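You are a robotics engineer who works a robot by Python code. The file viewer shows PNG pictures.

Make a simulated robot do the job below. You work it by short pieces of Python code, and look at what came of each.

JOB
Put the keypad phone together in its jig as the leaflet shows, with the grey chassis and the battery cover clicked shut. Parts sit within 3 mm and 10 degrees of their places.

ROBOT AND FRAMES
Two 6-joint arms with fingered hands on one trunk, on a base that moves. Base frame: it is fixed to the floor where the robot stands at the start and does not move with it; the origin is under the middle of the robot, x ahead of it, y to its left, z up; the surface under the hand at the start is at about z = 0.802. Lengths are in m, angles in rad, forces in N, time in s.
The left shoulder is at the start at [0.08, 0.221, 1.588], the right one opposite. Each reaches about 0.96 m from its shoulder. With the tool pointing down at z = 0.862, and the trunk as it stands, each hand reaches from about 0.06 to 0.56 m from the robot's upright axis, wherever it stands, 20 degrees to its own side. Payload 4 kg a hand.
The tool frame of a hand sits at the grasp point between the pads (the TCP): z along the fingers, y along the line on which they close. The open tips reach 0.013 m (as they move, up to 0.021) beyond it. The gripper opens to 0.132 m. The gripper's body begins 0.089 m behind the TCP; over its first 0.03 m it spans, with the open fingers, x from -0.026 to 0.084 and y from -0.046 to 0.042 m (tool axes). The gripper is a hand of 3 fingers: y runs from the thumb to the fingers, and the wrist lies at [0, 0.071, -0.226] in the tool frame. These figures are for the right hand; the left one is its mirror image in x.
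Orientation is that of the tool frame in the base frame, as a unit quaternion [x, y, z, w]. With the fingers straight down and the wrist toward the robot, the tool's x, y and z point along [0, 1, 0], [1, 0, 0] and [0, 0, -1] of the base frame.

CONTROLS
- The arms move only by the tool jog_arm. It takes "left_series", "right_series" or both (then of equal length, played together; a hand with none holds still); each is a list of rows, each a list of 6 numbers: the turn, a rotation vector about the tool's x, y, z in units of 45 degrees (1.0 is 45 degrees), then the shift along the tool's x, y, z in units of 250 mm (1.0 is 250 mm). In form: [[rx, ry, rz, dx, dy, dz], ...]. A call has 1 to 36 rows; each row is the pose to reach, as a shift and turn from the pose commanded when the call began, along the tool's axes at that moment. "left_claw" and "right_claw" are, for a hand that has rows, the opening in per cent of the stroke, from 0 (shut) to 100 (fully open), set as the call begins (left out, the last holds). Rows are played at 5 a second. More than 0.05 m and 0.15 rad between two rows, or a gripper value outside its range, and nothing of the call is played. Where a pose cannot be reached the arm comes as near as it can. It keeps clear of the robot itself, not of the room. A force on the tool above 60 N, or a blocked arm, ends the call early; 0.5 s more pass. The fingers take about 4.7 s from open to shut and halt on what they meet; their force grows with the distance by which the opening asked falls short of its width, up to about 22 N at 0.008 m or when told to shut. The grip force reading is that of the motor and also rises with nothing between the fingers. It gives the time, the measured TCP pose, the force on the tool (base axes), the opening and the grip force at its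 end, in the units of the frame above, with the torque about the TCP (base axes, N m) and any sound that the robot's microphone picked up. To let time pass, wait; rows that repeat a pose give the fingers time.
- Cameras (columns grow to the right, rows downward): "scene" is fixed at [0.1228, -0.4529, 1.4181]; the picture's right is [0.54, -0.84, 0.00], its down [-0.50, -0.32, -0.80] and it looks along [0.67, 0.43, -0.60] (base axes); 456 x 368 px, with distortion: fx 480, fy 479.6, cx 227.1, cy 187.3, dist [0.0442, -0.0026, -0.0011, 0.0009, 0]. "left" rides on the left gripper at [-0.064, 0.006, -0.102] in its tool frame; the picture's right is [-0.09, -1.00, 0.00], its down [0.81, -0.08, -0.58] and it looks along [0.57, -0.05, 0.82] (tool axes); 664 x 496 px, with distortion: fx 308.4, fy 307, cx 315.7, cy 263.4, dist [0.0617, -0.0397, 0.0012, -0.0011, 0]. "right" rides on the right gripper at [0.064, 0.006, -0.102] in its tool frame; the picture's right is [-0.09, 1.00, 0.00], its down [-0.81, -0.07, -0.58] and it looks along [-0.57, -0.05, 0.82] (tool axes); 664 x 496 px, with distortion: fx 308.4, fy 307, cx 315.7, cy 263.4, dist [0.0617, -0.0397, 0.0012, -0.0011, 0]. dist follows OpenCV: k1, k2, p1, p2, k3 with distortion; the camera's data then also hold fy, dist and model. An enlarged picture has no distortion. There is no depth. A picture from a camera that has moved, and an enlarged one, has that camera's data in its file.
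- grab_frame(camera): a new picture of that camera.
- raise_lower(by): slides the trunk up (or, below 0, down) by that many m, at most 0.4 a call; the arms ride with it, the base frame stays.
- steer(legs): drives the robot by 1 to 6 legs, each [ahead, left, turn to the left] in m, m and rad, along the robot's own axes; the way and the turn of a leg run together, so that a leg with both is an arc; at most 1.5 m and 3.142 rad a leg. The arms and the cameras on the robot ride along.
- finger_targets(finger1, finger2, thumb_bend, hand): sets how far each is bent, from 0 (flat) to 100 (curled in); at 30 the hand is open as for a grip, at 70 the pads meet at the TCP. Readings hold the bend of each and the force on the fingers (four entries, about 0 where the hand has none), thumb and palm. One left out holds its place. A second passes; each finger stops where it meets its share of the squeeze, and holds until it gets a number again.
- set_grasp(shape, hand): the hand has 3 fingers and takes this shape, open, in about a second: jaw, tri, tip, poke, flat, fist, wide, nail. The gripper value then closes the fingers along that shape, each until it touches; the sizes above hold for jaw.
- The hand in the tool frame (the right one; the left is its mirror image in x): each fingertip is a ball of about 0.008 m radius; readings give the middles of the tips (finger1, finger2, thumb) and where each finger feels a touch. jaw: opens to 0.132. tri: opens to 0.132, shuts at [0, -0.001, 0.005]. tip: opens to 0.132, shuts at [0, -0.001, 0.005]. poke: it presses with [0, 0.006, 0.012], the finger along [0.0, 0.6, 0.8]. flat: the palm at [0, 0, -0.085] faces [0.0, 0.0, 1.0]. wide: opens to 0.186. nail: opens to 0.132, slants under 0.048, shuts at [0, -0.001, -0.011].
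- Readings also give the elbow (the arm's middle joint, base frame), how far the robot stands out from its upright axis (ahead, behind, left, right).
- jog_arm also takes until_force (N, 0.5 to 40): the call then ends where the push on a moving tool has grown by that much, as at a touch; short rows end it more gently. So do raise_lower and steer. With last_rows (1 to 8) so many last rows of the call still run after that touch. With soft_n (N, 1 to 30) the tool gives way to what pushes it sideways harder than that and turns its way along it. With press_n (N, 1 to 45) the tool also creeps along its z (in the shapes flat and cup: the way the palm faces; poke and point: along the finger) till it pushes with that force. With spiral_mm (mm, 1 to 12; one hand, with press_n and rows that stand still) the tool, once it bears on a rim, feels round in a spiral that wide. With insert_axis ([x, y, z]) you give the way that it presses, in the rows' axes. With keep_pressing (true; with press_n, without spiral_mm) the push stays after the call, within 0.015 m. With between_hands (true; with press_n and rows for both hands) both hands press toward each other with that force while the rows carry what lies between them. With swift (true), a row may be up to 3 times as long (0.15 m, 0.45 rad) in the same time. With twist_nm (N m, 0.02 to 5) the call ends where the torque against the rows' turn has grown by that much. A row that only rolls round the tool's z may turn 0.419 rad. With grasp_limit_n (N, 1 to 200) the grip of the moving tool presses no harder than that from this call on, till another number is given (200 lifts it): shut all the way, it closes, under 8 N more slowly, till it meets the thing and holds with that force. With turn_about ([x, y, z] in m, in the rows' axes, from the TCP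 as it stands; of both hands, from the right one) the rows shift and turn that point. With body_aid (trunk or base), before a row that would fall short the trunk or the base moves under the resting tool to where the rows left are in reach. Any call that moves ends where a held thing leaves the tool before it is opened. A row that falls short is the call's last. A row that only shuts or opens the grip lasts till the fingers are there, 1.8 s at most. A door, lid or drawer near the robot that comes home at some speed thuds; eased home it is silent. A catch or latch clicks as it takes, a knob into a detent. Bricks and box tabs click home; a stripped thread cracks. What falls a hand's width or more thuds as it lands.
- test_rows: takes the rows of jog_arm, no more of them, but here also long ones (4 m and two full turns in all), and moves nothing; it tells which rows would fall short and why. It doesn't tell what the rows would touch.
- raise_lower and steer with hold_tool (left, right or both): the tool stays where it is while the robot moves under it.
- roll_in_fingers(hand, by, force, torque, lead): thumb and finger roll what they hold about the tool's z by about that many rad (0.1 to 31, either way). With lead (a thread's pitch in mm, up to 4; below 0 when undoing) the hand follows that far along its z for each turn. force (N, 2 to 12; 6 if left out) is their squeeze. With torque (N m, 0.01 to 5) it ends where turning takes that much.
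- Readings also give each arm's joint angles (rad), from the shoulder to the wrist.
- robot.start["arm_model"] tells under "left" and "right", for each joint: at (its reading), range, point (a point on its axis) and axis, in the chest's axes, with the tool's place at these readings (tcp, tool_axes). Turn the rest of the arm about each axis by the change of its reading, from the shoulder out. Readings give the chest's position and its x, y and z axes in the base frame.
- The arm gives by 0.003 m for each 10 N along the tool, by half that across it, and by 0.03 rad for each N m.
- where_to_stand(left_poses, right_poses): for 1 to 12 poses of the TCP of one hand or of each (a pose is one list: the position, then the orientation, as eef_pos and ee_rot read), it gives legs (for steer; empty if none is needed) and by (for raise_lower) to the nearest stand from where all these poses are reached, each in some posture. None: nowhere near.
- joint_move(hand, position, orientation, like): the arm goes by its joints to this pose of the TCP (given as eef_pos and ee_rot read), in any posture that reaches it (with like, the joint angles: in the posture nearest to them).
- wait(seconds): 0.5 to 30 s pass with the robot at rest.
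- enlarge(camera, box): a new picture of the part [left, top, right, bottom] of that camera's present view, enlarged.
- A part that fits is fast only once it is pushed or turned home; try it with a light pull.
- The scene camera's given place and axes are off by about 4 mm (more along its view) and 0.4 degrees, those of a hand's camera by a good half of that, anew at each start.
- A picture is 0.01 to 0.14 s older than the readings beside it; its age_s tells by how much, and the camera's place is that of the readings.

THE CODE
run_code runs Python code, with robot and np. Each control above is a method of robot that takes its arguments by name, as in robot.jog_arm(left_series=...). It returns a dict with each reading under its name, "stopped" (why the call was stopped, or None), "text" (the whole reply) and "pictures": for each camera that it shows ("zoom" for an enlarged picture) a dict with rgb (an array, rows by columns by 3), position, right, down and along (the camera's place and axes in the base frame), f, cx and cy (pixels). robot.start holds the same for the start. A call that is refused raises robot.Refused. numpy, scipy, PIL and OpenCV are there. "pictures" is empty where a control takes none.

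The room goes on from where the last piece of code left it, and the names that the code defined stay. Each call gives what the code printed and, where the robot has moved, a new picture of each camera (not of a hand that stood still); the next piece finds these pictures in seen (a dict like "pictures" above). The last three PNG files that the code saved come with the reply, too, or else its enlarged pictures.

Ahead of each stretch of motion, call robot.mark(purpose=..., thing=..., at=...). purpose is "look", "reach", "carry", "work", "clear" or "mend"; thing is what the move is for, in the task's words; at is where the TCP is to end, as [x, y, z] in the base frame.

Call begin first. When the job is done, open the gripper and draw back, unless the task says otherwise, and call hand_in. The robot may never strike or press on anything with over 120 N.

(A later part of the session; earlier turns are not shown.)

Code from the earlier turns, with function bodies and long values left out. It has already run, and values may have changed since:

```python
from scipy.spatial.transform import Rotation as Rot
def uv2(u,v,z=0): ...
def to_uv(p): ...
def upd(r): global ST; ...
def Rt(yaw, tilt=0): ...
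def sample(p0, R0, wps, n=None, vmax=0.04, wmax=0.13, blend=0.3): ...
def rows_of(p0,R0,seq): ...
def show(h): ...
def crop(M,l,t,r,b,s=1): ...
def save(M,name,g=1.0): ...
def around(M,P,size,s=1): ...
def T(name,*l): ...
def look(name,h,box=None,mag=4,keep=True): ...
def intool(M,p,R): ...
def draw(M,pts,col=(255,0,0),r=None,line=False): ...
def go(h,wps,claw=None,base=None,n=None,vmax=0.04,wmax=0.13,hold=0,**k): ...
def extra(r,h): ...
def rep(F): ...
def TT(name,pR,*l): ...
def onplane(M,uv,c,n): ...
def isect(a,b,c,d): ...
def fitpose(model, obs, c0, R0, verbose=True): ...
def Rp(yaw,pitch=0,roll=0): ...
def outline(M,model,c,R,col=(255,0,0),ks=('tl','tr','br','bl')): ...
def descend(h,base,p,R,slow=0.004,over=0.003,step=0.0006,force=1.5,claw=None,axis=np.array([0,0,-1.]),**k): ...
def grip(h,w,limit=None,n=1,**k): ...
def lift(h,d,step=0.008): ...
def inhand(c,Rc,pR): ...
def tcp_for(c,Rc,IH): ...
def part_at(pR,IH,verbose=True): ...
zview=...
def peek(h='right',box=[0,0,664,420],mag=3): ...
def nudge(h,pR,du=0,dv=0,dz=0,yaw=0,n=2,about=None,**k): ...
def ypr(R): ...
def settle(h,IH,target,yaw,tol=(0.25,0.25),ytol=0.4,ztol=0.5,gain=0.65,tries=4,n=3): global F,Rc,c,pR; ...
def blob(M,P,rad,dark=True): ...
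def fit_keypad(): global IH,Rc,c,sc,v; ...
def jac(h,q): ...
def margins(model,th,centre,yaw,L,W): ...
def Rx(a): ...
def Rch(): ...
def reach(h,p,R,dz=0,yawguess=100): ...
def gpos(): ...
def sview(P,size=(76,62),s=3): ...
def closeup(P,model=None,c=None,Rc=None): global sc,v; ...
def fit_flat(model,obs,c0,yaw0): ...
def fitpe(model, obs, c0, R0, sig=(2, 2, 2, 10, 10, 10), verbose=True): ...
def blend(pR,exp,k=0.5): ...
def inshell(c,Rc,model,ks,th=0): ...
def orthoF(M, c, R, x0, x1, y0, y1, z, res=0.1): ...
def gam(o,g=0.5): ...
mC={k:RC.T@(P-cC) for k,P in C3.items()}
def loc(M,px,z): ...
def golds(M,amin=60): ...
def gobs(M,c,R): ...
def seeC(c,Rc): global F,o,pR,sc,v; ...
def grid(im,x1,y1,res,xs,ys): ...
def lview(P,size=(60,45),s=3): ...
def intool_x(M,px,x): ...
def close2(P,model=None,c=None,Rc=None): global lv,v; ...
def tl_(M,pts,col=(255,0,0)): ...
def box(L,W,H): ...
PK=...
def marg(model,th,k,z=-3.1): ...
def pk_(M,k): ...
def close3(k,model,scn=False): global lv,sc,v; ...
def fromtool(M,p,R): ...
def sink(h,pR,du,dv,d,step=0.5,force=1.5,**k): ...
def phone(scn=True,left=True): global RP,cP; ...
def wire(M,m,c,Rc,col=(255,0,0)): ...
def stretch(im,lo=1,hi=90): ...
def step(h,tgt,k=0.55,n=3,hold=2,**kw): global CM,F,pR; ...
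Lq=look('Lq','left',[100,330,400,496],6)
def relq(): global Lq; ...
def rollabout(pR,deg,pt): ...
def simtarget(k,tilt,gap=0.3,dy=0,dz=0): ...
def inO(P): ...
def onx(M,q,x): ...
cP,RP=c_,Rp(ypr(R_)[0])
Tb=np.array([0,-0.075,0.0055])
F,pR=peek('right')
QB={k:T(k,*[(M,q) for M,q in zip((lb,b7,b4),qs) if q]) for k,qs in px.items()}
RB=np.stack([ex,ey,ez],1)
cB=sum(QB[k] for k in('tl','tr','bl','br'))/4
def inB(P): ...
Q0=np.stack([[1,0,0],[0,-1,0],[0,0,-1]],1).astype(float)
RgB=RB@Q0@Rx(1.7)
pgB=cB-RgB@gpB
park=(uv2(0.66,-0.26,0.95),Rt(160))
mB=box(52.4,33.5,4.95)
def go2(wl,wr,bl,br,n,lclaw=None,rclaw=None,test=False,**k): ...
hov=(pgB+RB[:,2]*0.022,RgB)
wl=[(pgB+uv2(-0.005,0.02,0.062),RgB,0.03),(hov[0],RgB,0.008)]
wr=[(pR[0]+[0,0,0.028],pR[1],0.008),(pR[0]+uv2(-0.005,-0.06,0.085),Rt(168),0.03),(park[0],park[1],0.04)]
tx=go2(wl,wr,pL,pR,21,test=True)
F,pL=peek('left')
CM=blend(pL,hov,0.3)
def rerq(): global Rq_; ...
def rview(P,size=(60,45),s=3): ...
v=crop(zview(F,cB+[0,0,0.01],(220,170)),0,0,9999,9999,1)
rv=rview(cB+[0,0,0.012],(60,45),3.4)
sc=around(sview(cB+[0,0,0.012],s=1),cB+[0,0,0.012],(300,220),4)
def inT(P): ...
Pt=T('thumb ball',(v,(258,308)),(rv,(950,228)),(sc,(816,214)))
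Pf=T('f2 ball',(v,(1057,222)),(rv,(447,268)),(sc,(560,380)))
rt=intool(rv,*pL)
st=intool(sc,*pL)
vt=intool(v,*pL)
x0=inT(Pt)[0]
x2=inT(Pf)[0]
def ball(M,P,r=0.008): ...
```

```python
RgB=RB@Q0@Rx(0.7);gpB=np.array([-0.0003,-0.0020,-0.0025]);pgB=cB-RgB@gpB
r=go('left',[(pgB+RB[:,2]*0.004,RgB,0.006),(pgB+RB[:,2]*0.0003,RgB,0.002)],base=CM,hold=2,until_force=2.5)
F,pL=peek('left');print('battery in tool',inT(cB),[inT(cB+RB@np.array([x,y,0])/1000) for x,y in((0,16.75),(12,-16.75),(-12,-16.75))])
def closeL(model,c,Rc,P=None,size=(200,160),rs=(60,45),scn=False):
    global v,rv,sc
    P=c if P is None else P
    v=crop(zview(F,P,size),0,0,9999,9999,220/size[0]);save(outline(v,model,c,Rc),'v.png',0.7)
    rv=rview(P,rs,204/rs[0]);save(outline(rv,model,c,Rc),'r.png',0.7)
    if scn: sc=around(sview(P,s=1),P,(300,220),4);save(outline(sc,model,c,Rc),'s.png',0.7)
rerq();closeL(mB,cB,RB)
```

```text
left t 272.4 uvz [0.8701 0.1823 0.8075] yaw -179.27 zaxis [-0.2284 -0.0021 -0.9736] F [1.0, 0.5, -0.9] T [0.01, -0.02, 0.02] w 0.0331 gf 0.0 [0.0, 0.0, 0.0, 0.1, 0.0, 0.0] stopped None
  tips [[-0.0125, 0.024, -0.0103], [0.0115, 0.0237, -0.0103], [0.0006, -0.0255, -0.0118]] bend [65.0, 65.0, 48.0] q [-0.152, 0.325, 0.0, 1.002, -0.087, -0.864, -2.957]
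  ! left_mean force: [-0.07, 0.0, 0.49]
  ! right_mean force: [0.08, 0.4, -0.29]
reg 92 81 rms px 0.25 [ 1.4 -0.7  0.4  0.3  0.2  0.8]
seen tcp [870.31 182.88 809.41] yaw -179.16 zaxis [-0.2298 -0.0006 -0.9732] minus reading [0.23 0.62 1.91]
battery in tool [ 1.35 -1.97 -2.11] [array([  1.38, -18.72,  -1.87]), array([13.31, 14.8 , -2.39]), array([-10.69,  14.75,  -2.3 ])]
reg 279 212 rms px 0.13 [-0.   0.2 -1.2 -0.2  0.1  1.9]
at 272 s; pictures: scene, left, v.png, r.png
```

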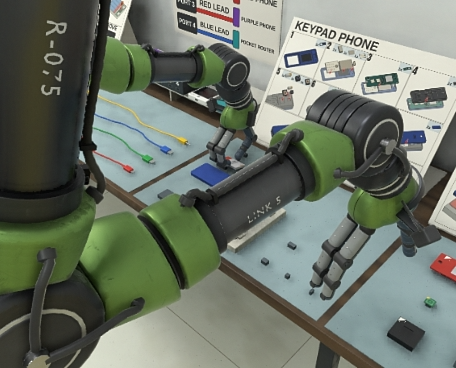

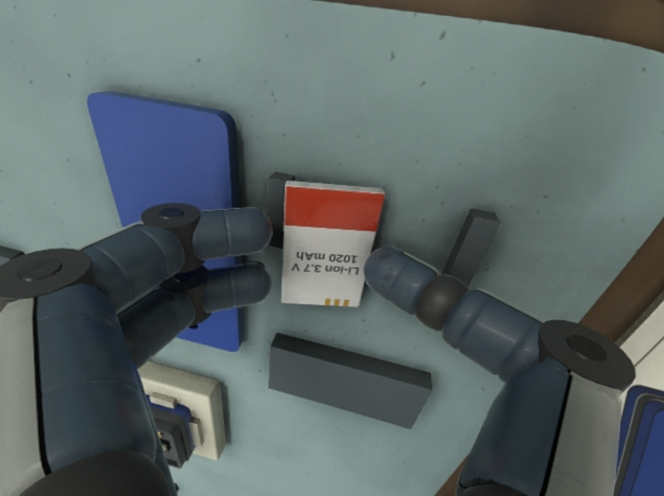

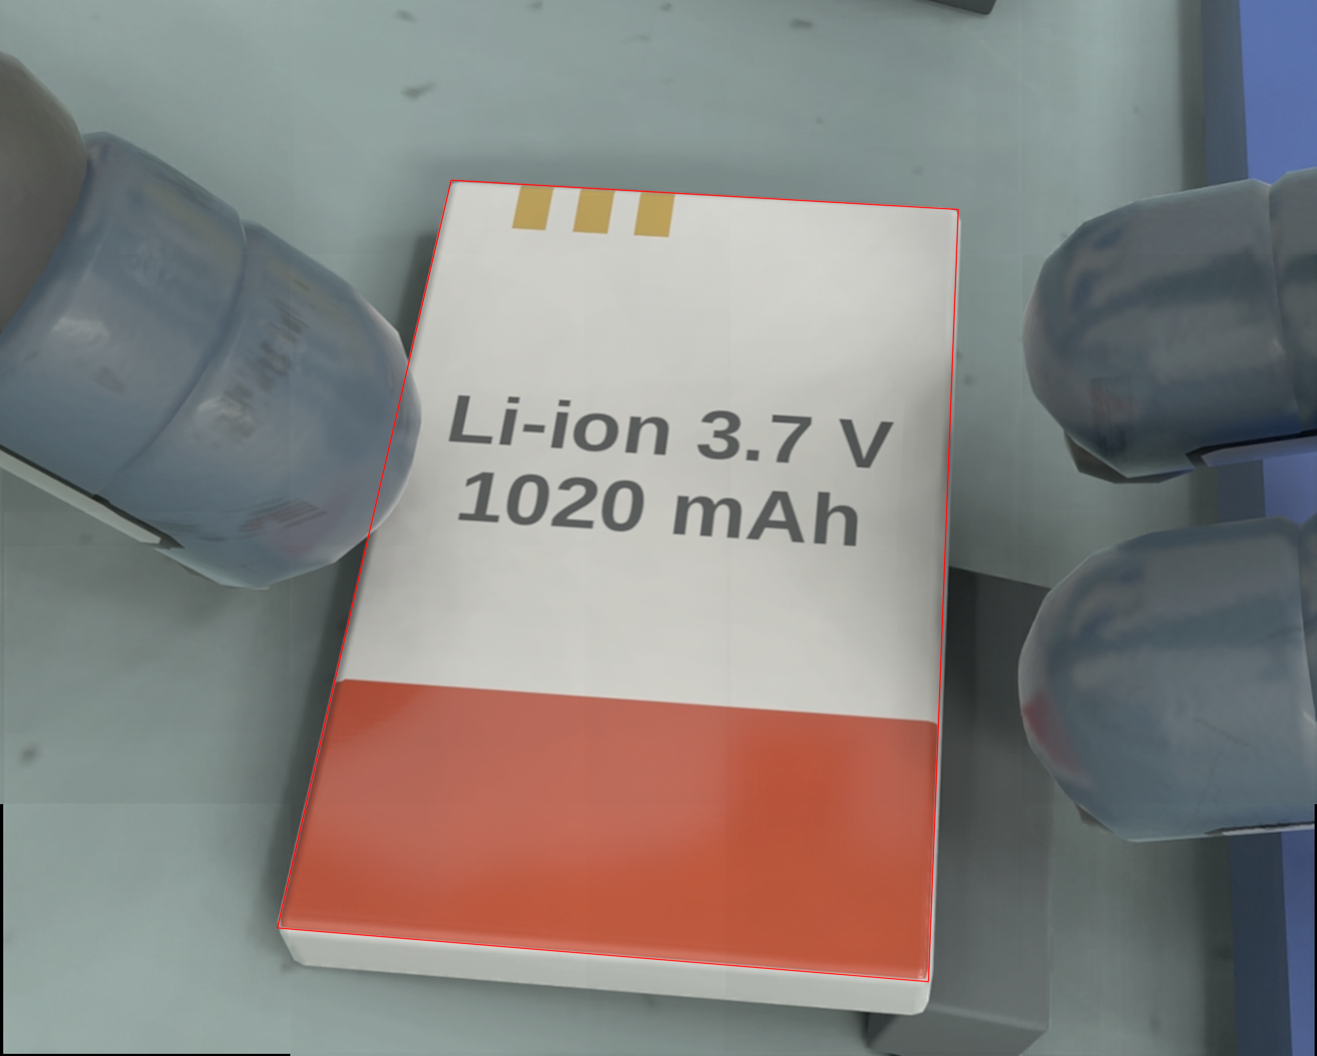

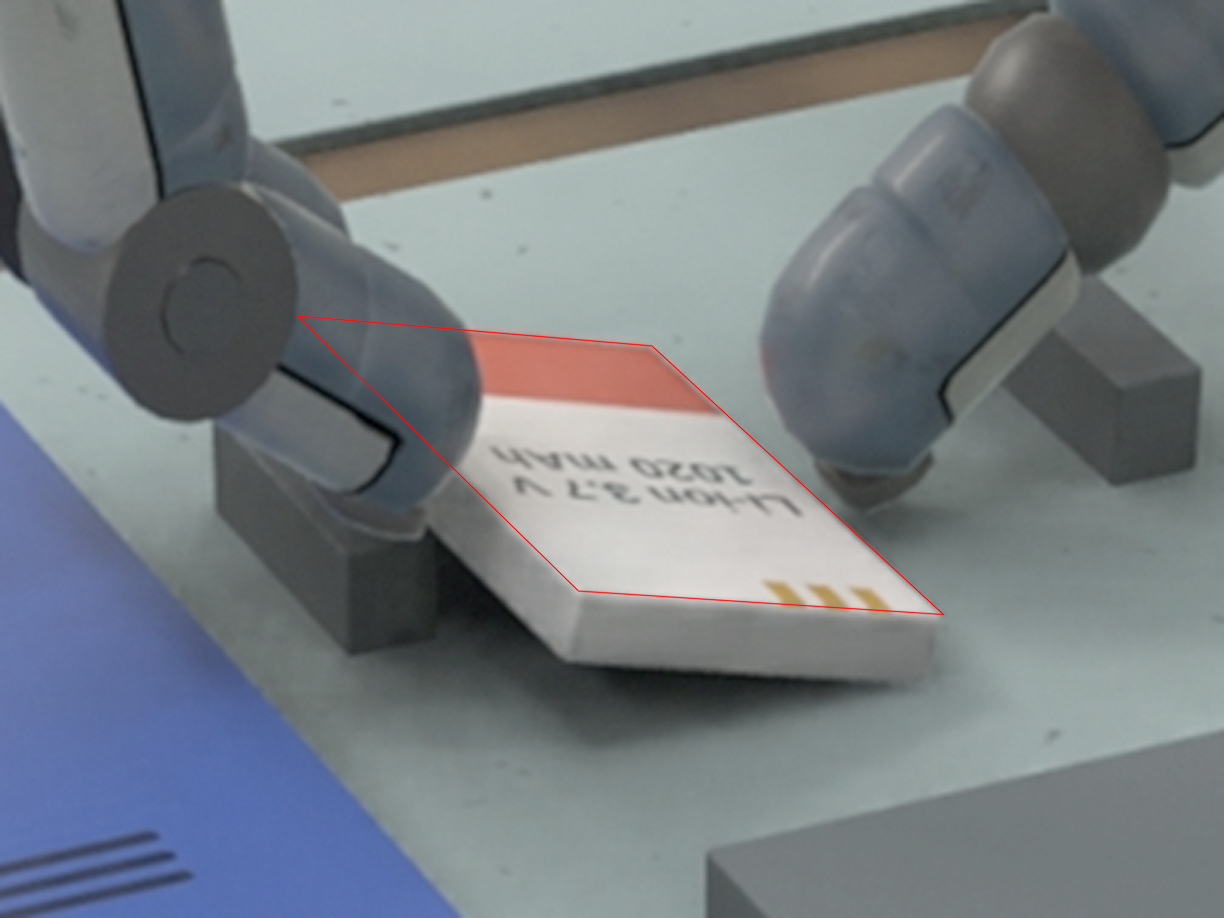

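```python
r=grip('left',0,5,n=8)
F,pL=peek('left');print('battery in tool',inT(cB))
closeL(mB,cB,RB)
```

```text
left t 274.8 uvz [0.87   0.1822 0.8075] yaw -179.27 zaxis [-0.2284 -0.0021 -0.9736] F [-0.6, -0.7, -1.4] T [0.0, 0.0, -0.02] w 0.0221 gf 5.3 [2.8, 2.9, 0.0, 0.0, 5.8, 0.0] stopped None
  tips [[-0.0117, 0.0185, -0.0102], [0.0118, 0.0188, -0.0101], [-0.0006, -0.0212, -0.0117]] bend [69.0, 69.0, 48.0] q [-0.152, 0.325, 0.0, 1.002, -0.087, -0.864, -2.957]
  ! left_mean force: [0.06, -0.17, 0.03]
  ! left_touch: [[-0.0108, 0.014, -0.0038], [0.012, 0.0151, -0.0034], [-0.0007, -0.0194, -0.0013]]
  ! right_mean force: [-0.01, 0.07, 0.1]
reg 94 79 rms px 0.26 [ 1.4 -0.7  0.3  0.3  0.1  0.8]
seen tcp [870.23 182.86 809.37] yaw -179.16 zaxis [-0.2298 -0.0006 -0.9732] minus reading [0.25 0.62 1.87]
battery in tool [ 1.33 -2.05 -2.16]
at 275 s; pictures: scene, left, v.png, r.png
```

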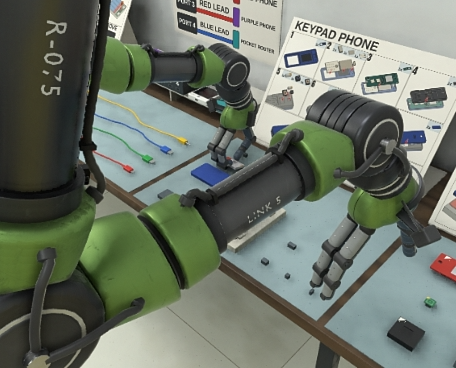

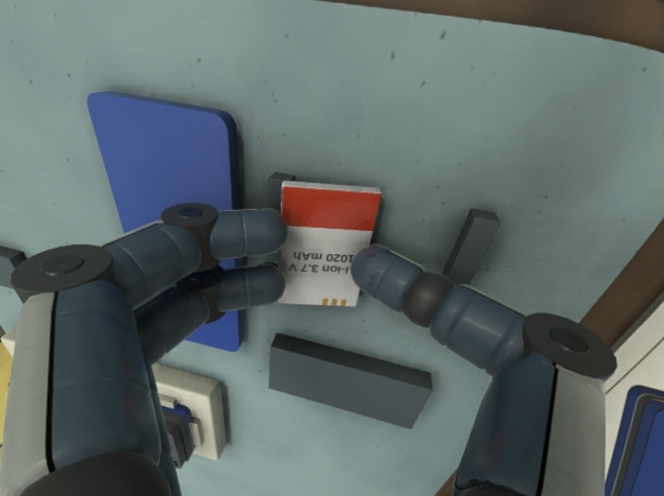

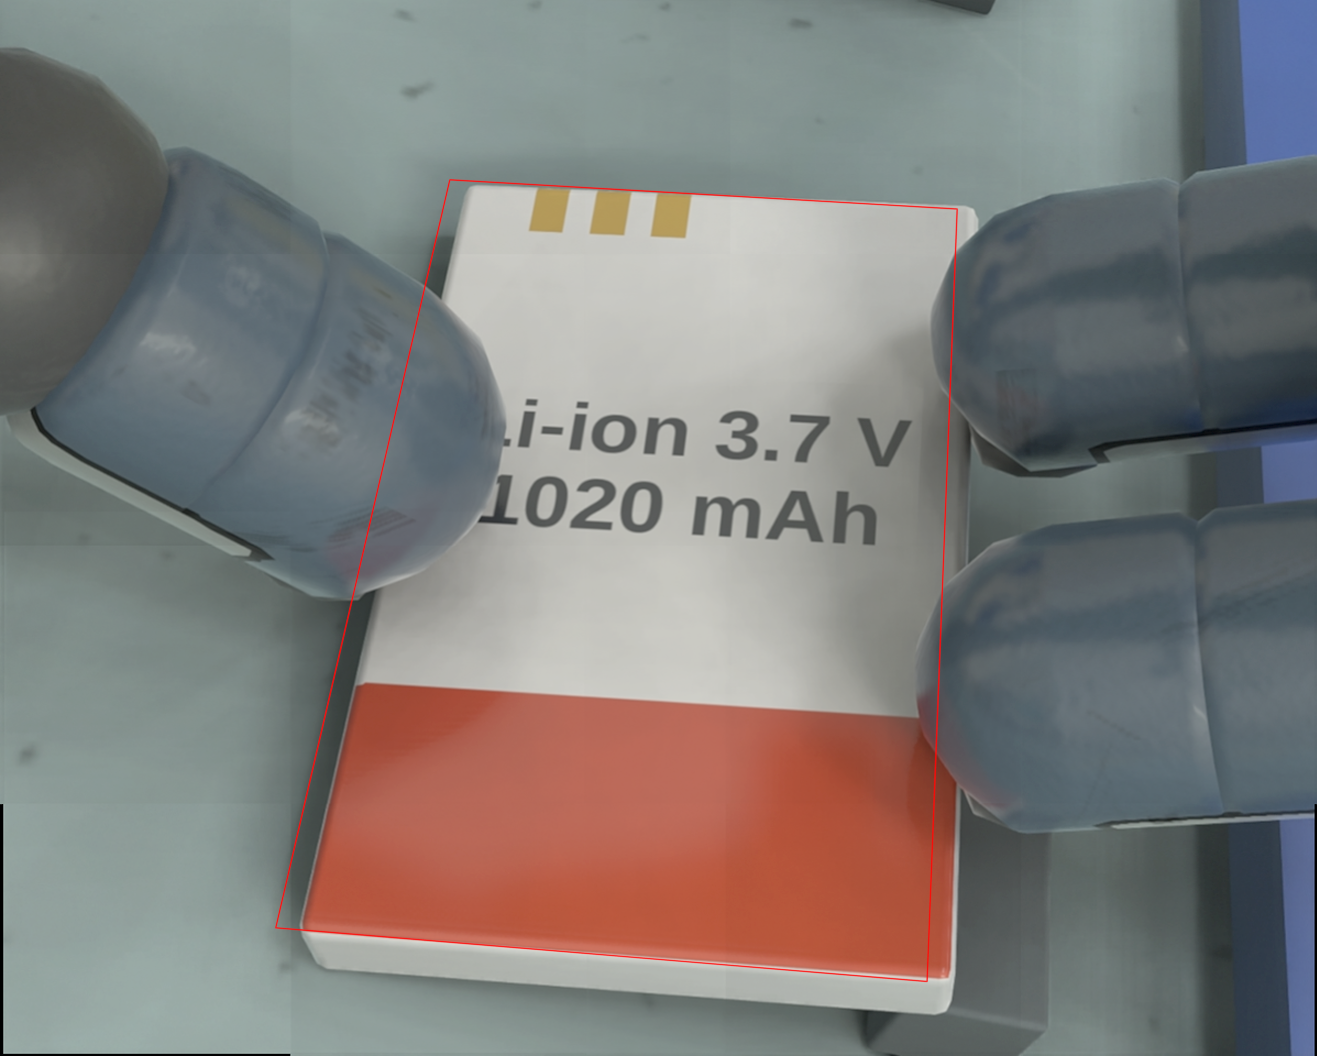

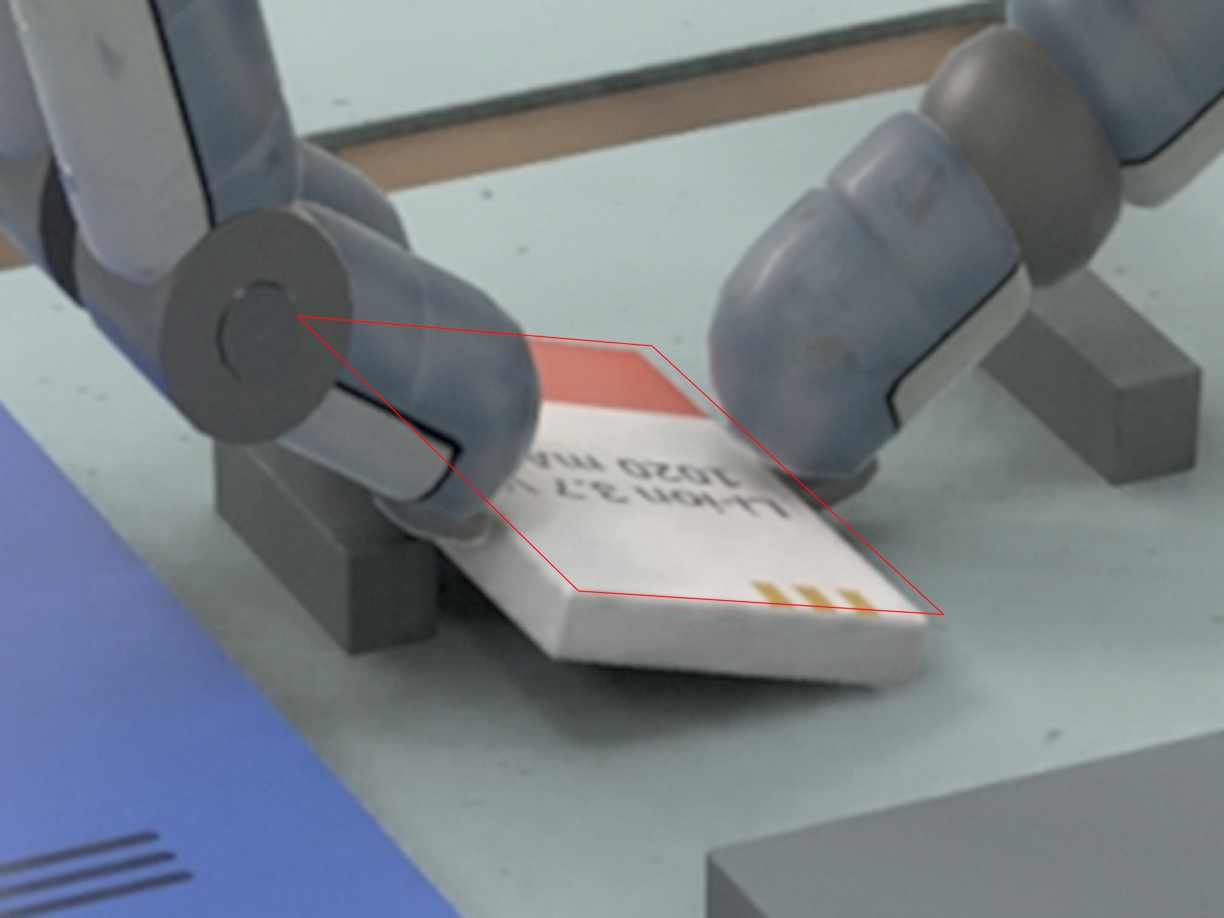

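```python
ob=[('tl',v,(467,184)),('tr',v,(978,206)),('bl',v,(300,931)),('br',v,(952,979)),('ga',v,(529,231)),('gb',v,(686,238)),('zbr',v,(951,1014)),('tl',rv,(929,619)),('tr',rv,(567,588)),('ztr',rv,(556,659)),('bl',rv,(638,350))]
c,Rc=fitpe(mB,ob,cB,RB,sig=(2,2,1,3,3,3));IH=inhand(c,Rc,pL);print(IH[0]*1000)
cTB=cP+RP@np.array([-19.91,-0.06,-0.75])/1000
robot.mark(purpose='carry',thing='battery',at=list(map(float,tcp_for(cTB,RP,IH)[0])))
r=lift('left',0.015,step=0.006)
F,pL=peek('left');c,Rc=part_at(pL,IH)
closeL(mB,c,Rc)
```

```text
fit [871.55 181.42 811.17] ypr [-89.07  -0.07 -14.98] rms 1.6 max 4.2
[ 1.4499 -0.8546 -2.0556]
left t 276.0 uvz [0.8708 0.1824 0.8248] yaw -179.27 zaxis [-0.2284 -0.0021 -0.9736] F [-0.5, 0.6, 0.1] T [0.03, 0.0, -0.03] w 0.0221 gf 4.9 [2.8, 2.9, 0.0, 0.0, 5.7, 0.1] stopped None
  tips [[-0.0117, 0.0185, -0.0102], [0.0118, 0.0188, -0.0101], [-0.0006, -0.0212, -0.0117]] bend [69.0, 69.0, 48.0] q [-0.154, 0.309, 0.0, 1.072, -0.086, -0.916, -2.96]
  ! left_touch: [[-0.0104, 0.0134, -0.0035], [0.0123, 0.0146, -0.0029], [-0.0005, -0.0206, -0.001]]
reg 124 103 rms px 0.21 [ 0.8  0.8 -0.1 -1.8  0.   1.8]
seen tcp [870.46 181.96 824.33] yaw -179.15 zaxis [-0.2298 -0.0006 -0.9732] minus reading [-0.31 -0.42 -0.47]
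part [871.78 180.52 826.13] ypr [-89.06  -0.06 -14.98]
at 276 s; pictures: scene, left, v.png, r.png
```

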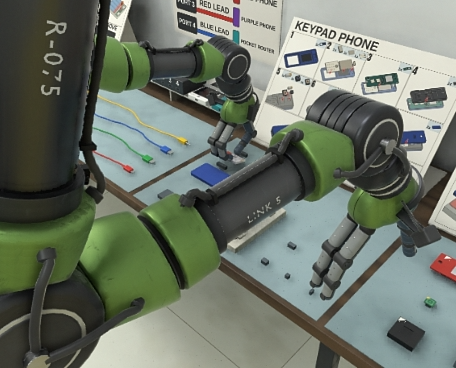

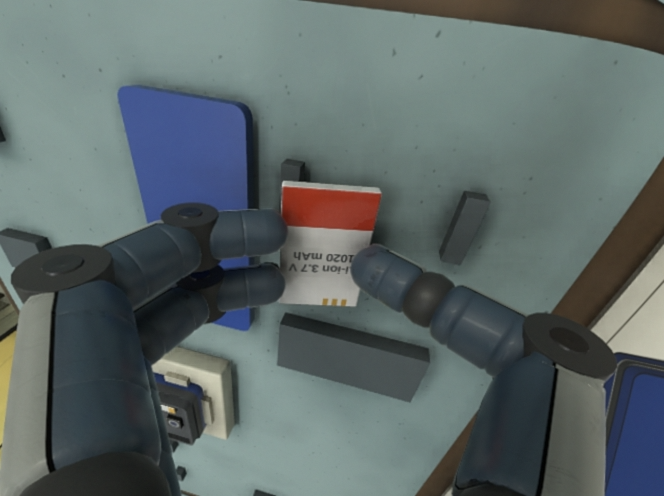

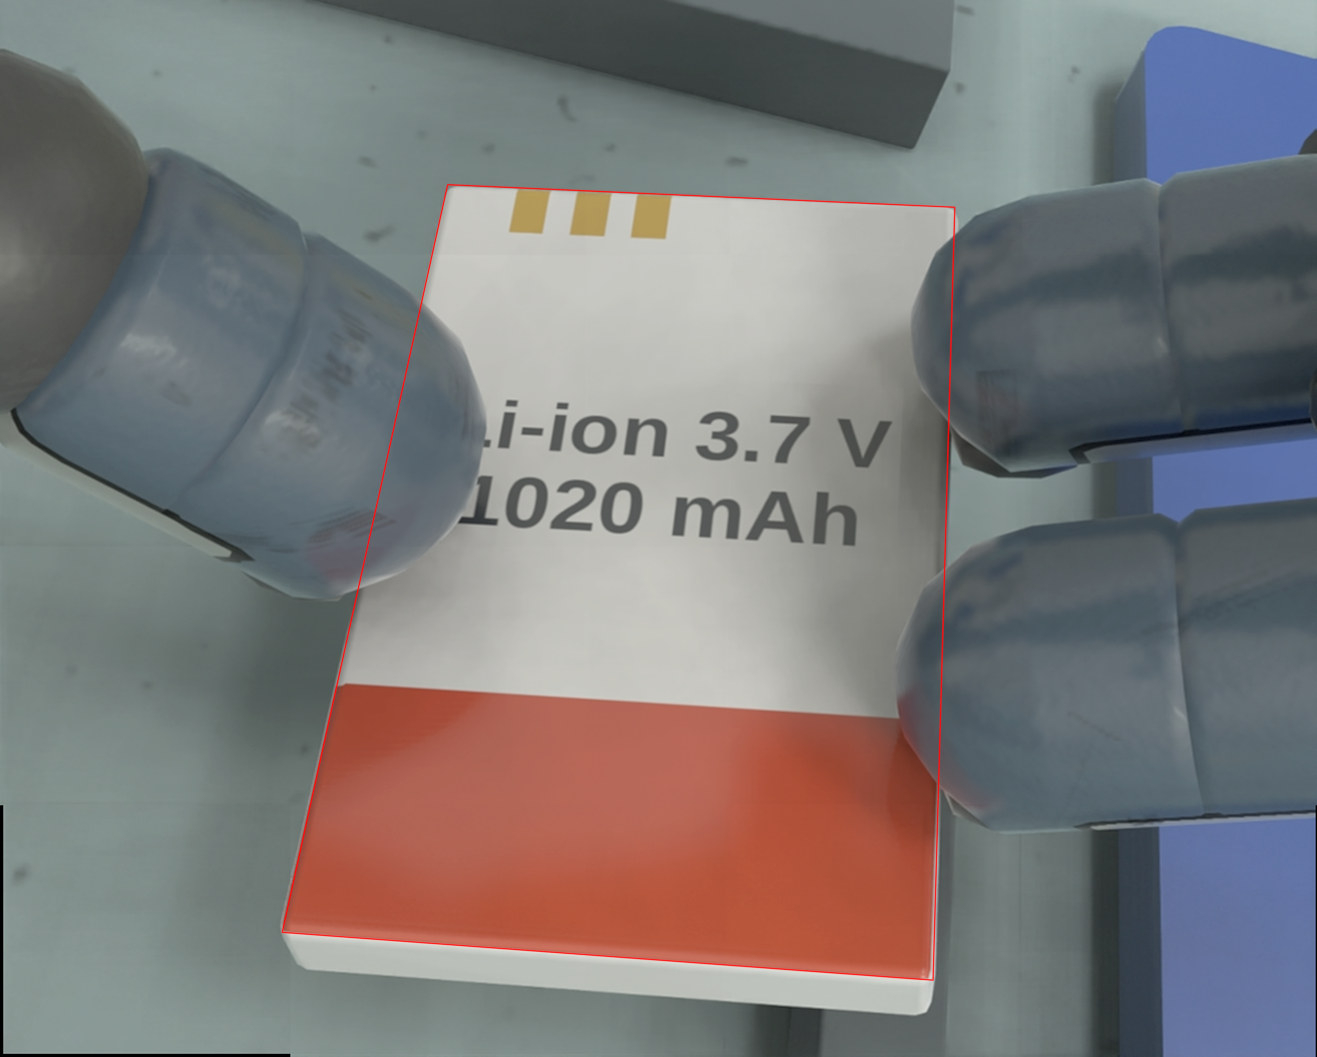

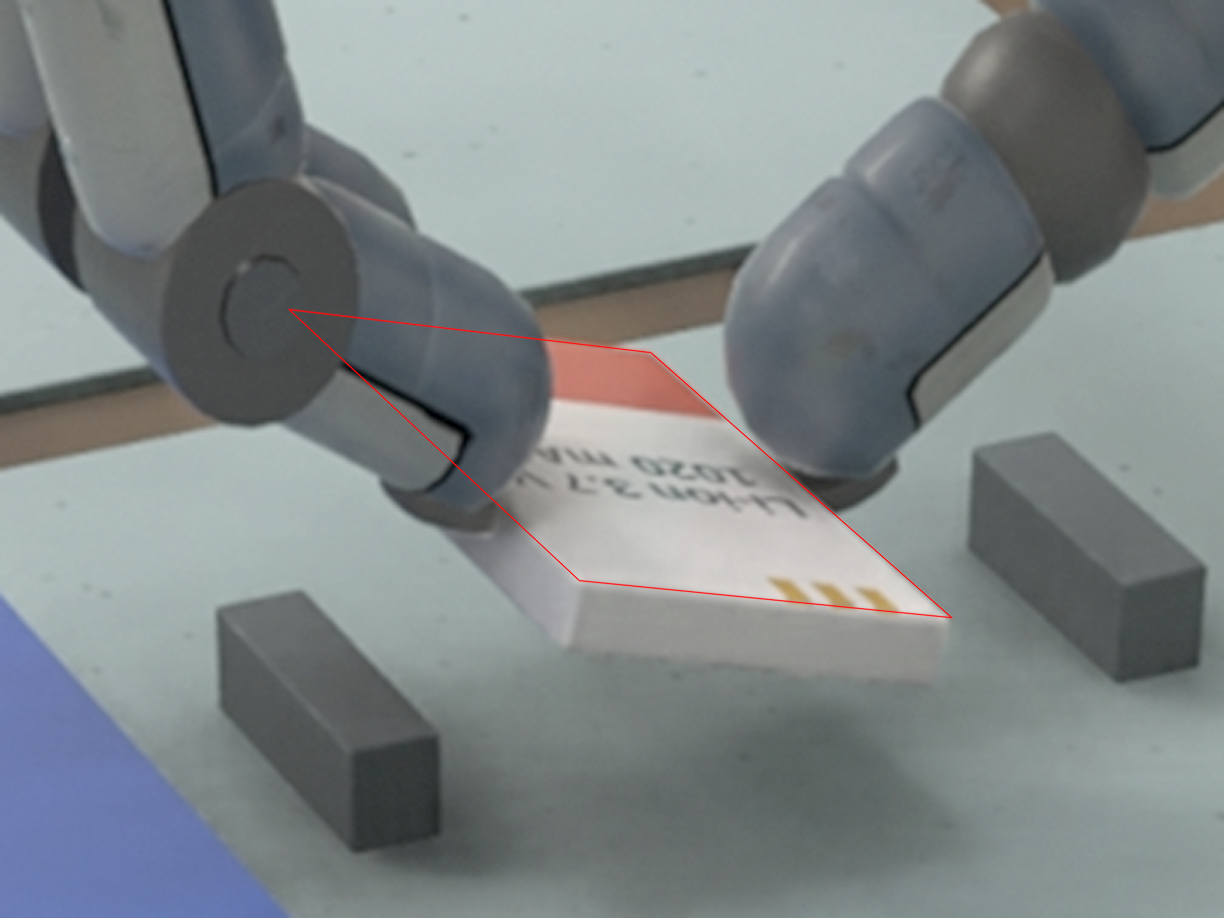

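```python
pT,RTt=tcp_for(cTB+[0,0,0.0112],RP,IH);print(to_uv(pT)*1000,reach('left',pT,RTt,0,-90))
def slerp(Ra,Rb,f): return Ra@Rot.from_rotvec(f*Rot.from_matrix(Ra.T@Rb).as_rotvec()).as_matrix()
wps=[(pL[0]+uv2(-0.02,-0.02,0.03),slerp(pL[1],RTt,0.18),0.02),(pT+uv2(0.004,0.004,0.016),slerp(pL[1],RTt,0.98),0.025),(pT,RTt,0.006)]
S_=sample(*pL,wps)
for p_,R_ in S_: print((to_uv(p_)*1000).round(1),end=' ')
rows=rows_of(*pL,S_);tx=robot.test_rows(left_series=rows)['text'];print(len(rows),tx)
if 'every row' in tx:
    r=go('left',wps,base=pL)
    F,pL=peek('left');print('err',(to_uv(pL[0]-pT)*1000).round(2));CM=blend(pL,(pT,RTt),0.3)
    c,Rc=part_at(pL,IH);rerq();closeL(mB,c,Rc,P=c-[0,0,0.006],size=(220,200),rs=(80,60))
    save(pk_(outline(v,mB,c,Rc),'bb'),'v.png',0.7);save(pk_(outline(rv,mB,c,Rc),'bb'),'r.png',0.7)
```

```text
[720.0503  23.2427 841.1134] (array([-0.73,  0.24,  1.18, -0.56, -1.89, -0.92]), np.float64(0.0))
[867.5 179.  828.8] [861.4 172.9 837.8] [851.6 162.9 848.2] [840.3 151.1 853.8] [827.7 137.7 854.8] [814.9 124.1 855.1] [802.1 110.4 855.4] [789.3  96.8 855.7] [776.5  83.2 856. ] [763.7  69.5 856.2] [750.9  55.9 856.5] [738.3  42.4 856.7] [728.6  32.1 855.4] [723.2  26.4 851.9] [721.4  24.6 846.6] [720.5  23.7 843. ] [720.1  23.2 841.1] 17 every row is in reach
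left fingertips at the last pose, as now bent (base frame): [[0.697, -0.121, 0.851], [0.721, -0.125, 0.851], [0.716, -0.084, 0.854]]
left t 279.7 uvz [0.7198 0.0227 0.8415] yaw -90.71 zaxis [-0.0041  0.0258 -0.9997] F [1.0, 0.7, -1.0] T [0.0, 0.03, -0.01] w 0.0221 gf 4.8 [2.9, 2.8, 0.0, 0.1, 5.8, 0.1] stopped None
  tips [[-0.0117, 0.0185, -0.0102], [0.0118, 0.0188, -0.0101], [-0.0006, -0.0212, -0.0117]] bend [69.0, 69.0, 48.0] q [-0.737, 0.223, 0.0, 1.208, -0.56, -1.899, -0.925]
  ! left_touch: [[-0.0114, 0.0142, -0.0028], [0.0114, 0.0138, -0.0032], [0.0, -0.0204, -0.0017]]
reg 209 169 rms px 0.24 [-0.4  1.3  0.7 -1.1  0.2  1.4]
seen tcp [718.63  25.49 842.28] yaw -90.64 zaxis [-0.0049  0.0258 -0.9997] minus reading [-1.12  2.77  0.78]
err [-1.42  2.24  1.16]
part [720.1   26.27 844.35] ypr [-0.57  0.05 -0.22]
reg 276 199 rms px 0.14 [ 0.1  0.2 -1.2 -0.3  0.2  1.8]
at 280 s; pictures: scene, left, v.png, r.png
```

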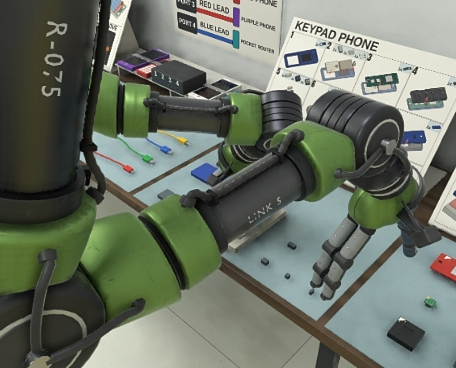

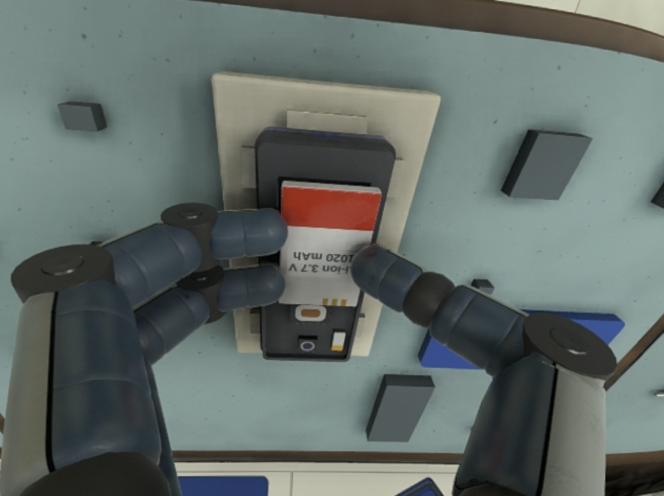

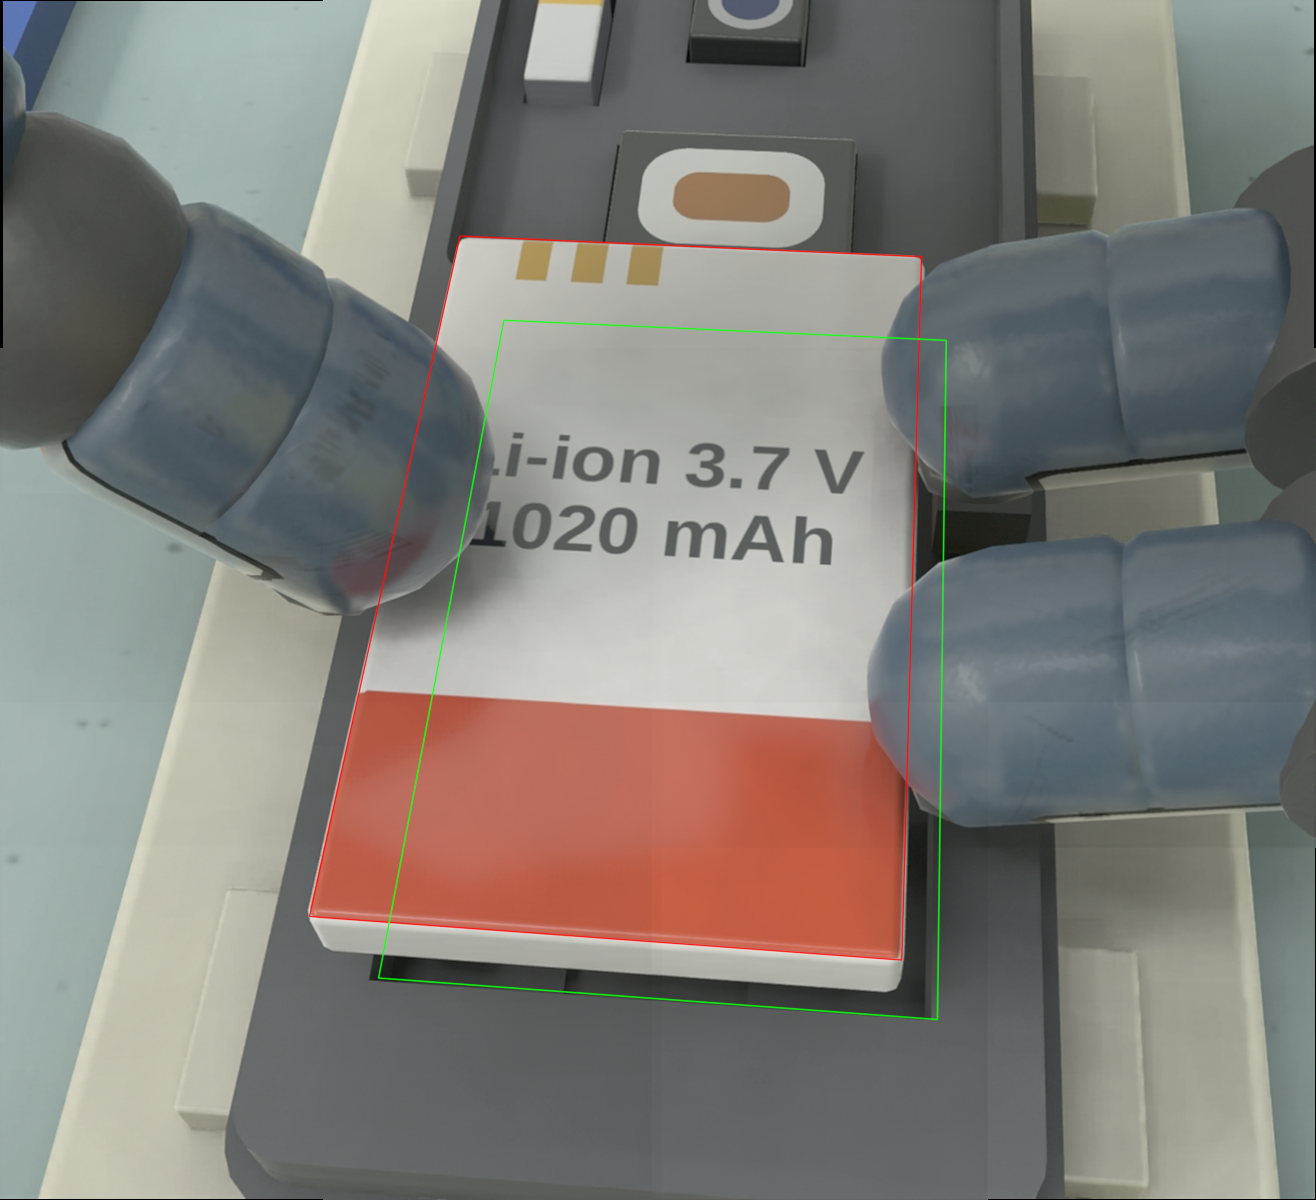

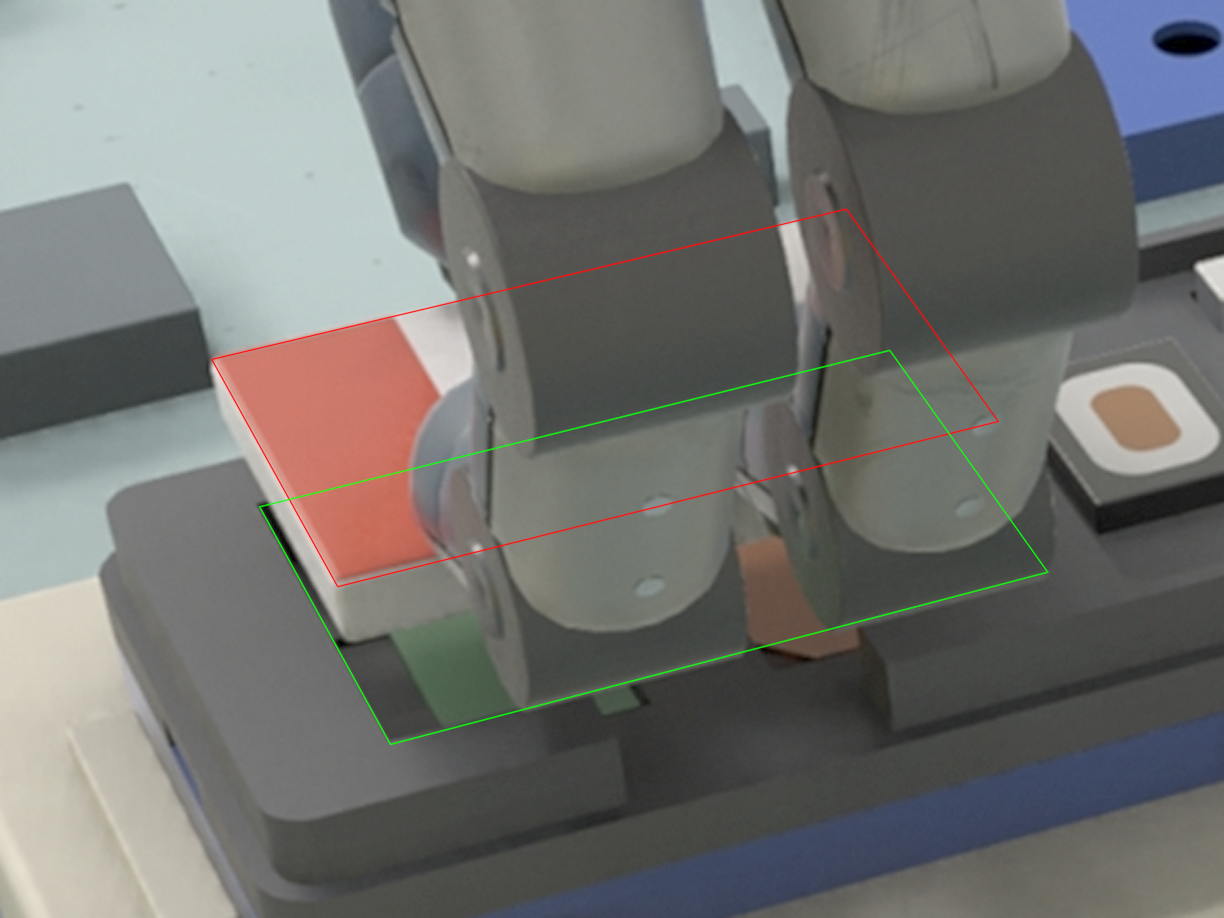

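```python
ob2=[('bb_bl',v,(369,980)),('bb_br',v,(936,1019)),('sp_tl',v,(615,145)),('sp_tr',v,(857,153)),('cm_bl',v,(686,62)),('cm_br',v,(806,66)),('mo_bl',v,(523,103)),('mo_br',v,(600,105)),('bb_bl',rv,(258,506)),('bb_br',rv,(387,740))]
c_,R_=fitpe(mC,ob2,cP,RP,sig=(1,1,0.1,0.05,0.05,1));cP,RP=c_,Rp(ypr(R_)[0])
def inP(P): return (RP.T@(P-cP)*1000).round(2)
print(inP(T('bl',(v,(369,980)),(rv,(258,506)))),inP(T('br',(v,(936,1019)),(rv,(387,740)))))
ob=[('tl',v,(459,237)),('tr',v,(923,257)),('bl',v,(306,916)),('br',v,(904,960)),('ga',v,(515,279)),('gb',v,(659,286)),('bl',rv,(211,359)),('br',rv,(336,584))]
c,Rc=fitpe(mB,ob,c,Rc,sig=(1,1,0.5,0.5,0.5,2));IH=inhand(c,Rc,pL)
PK['bb']=(-19.91,0.03,53.5,34.8)
cTB=cP+RP@np.array([-19.91,0.03,-0.75])/1000
def stepL(tgt,k=0.55,n=3,hold=2,**kw):
    global CM,F,pL
    r=go('left',[tgt],base=CM,n=n,hold=hold,**kw);F,pL=peek('left');print('err',(to_uv(pL[0]-tgt[0])*1000).round(2));CM=blend(pL,tgt,k);return r
CM=blend(pL,(pT,RTt),0.15)
r=stepL(tcp_for(cTB+[0,0,0.0069],RP,IH),n=4,until_force=1.5)
c,Rc=part_at(pL,IH);m=marg(mB,0.00495,'bb',z=0)
closeL(mB,c,Rc,P=c-[0,0,0.003],size=(220,200),rs=(80,60))
save(pk_(outline(v,mB,c,Rc),'bb'),'v.png',0.7);save(pk_(outline(rv,mB,c,Rc),'bb'),'r.png',0.7)
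```

```text
fit [741.33  24.37 832.82] ypr [-0.14 -0.01 -0.01] rms 1.6 max 4.6
bl [694.85  42.08 832.39] res [0.8, 0.6] 
br [694.5    7.01 833.07] res [0.2, 0.2] 
[-46.52  17.59  -0.43] [-46.78 -17.48   0.24]
fit [720.03  26.28 844.43] ypr [-0.57  0.12 -0.31] rms 1.3 max 2.9
left t 281.1 uvz [0.7201 0.0219 0.8362] yaw -90.13 zaxis [-0.0064  0.0275 -0.9996] F [-0.2, -0.2, 0.1] T [0.02, 0.01, 0.01] w 0.0221 gf 4.3 [3.0, 2.9, 0.0, 0.0, 5.9, 0.1] stopped None
  tips [[-0.0117, 0.0185, -0.0102], [0.0118, 0.0188, -0.0101], [-0.0006, -0.0212, -0.0117]] bend [68.0, 68.0, 48.0] q [-0.738, 0.236, 0.0, 1.171, -0.552, -1.885, -0.904]
  ! left_mean force: [-0.23, 0.02, -0.17]
  ! left_touch: [[-0.0109, 0.0149, -0.0032], [0.0114, 0.0155, -0.0028], [0.0001, -0.0191, -0.0017]]
  ! right_mean force: [-0.13, 0.34, 0.0]
reg 176 145 rms px 0.23 [-1.4  1.7  1.3 -0.6  0.6  1. ]
seen tcp [719.26  23.71 836.22] yaw -90.10 zaxis [-0.0069  0.0263 -0.9996] minus reading [-0.85  1.84  0.02]
err [-0.77  0.05 -0.6 ]
part [720.66  24.52 838.37] ypr [-0.03  0.23 -0.28]
margins far,near,left,right [ 1.3  -0.26  0.56  0.64] heights [0.4 0.6 0.6 0.8]
at 281 s; pictures: scene, left, v.png, r.png
```

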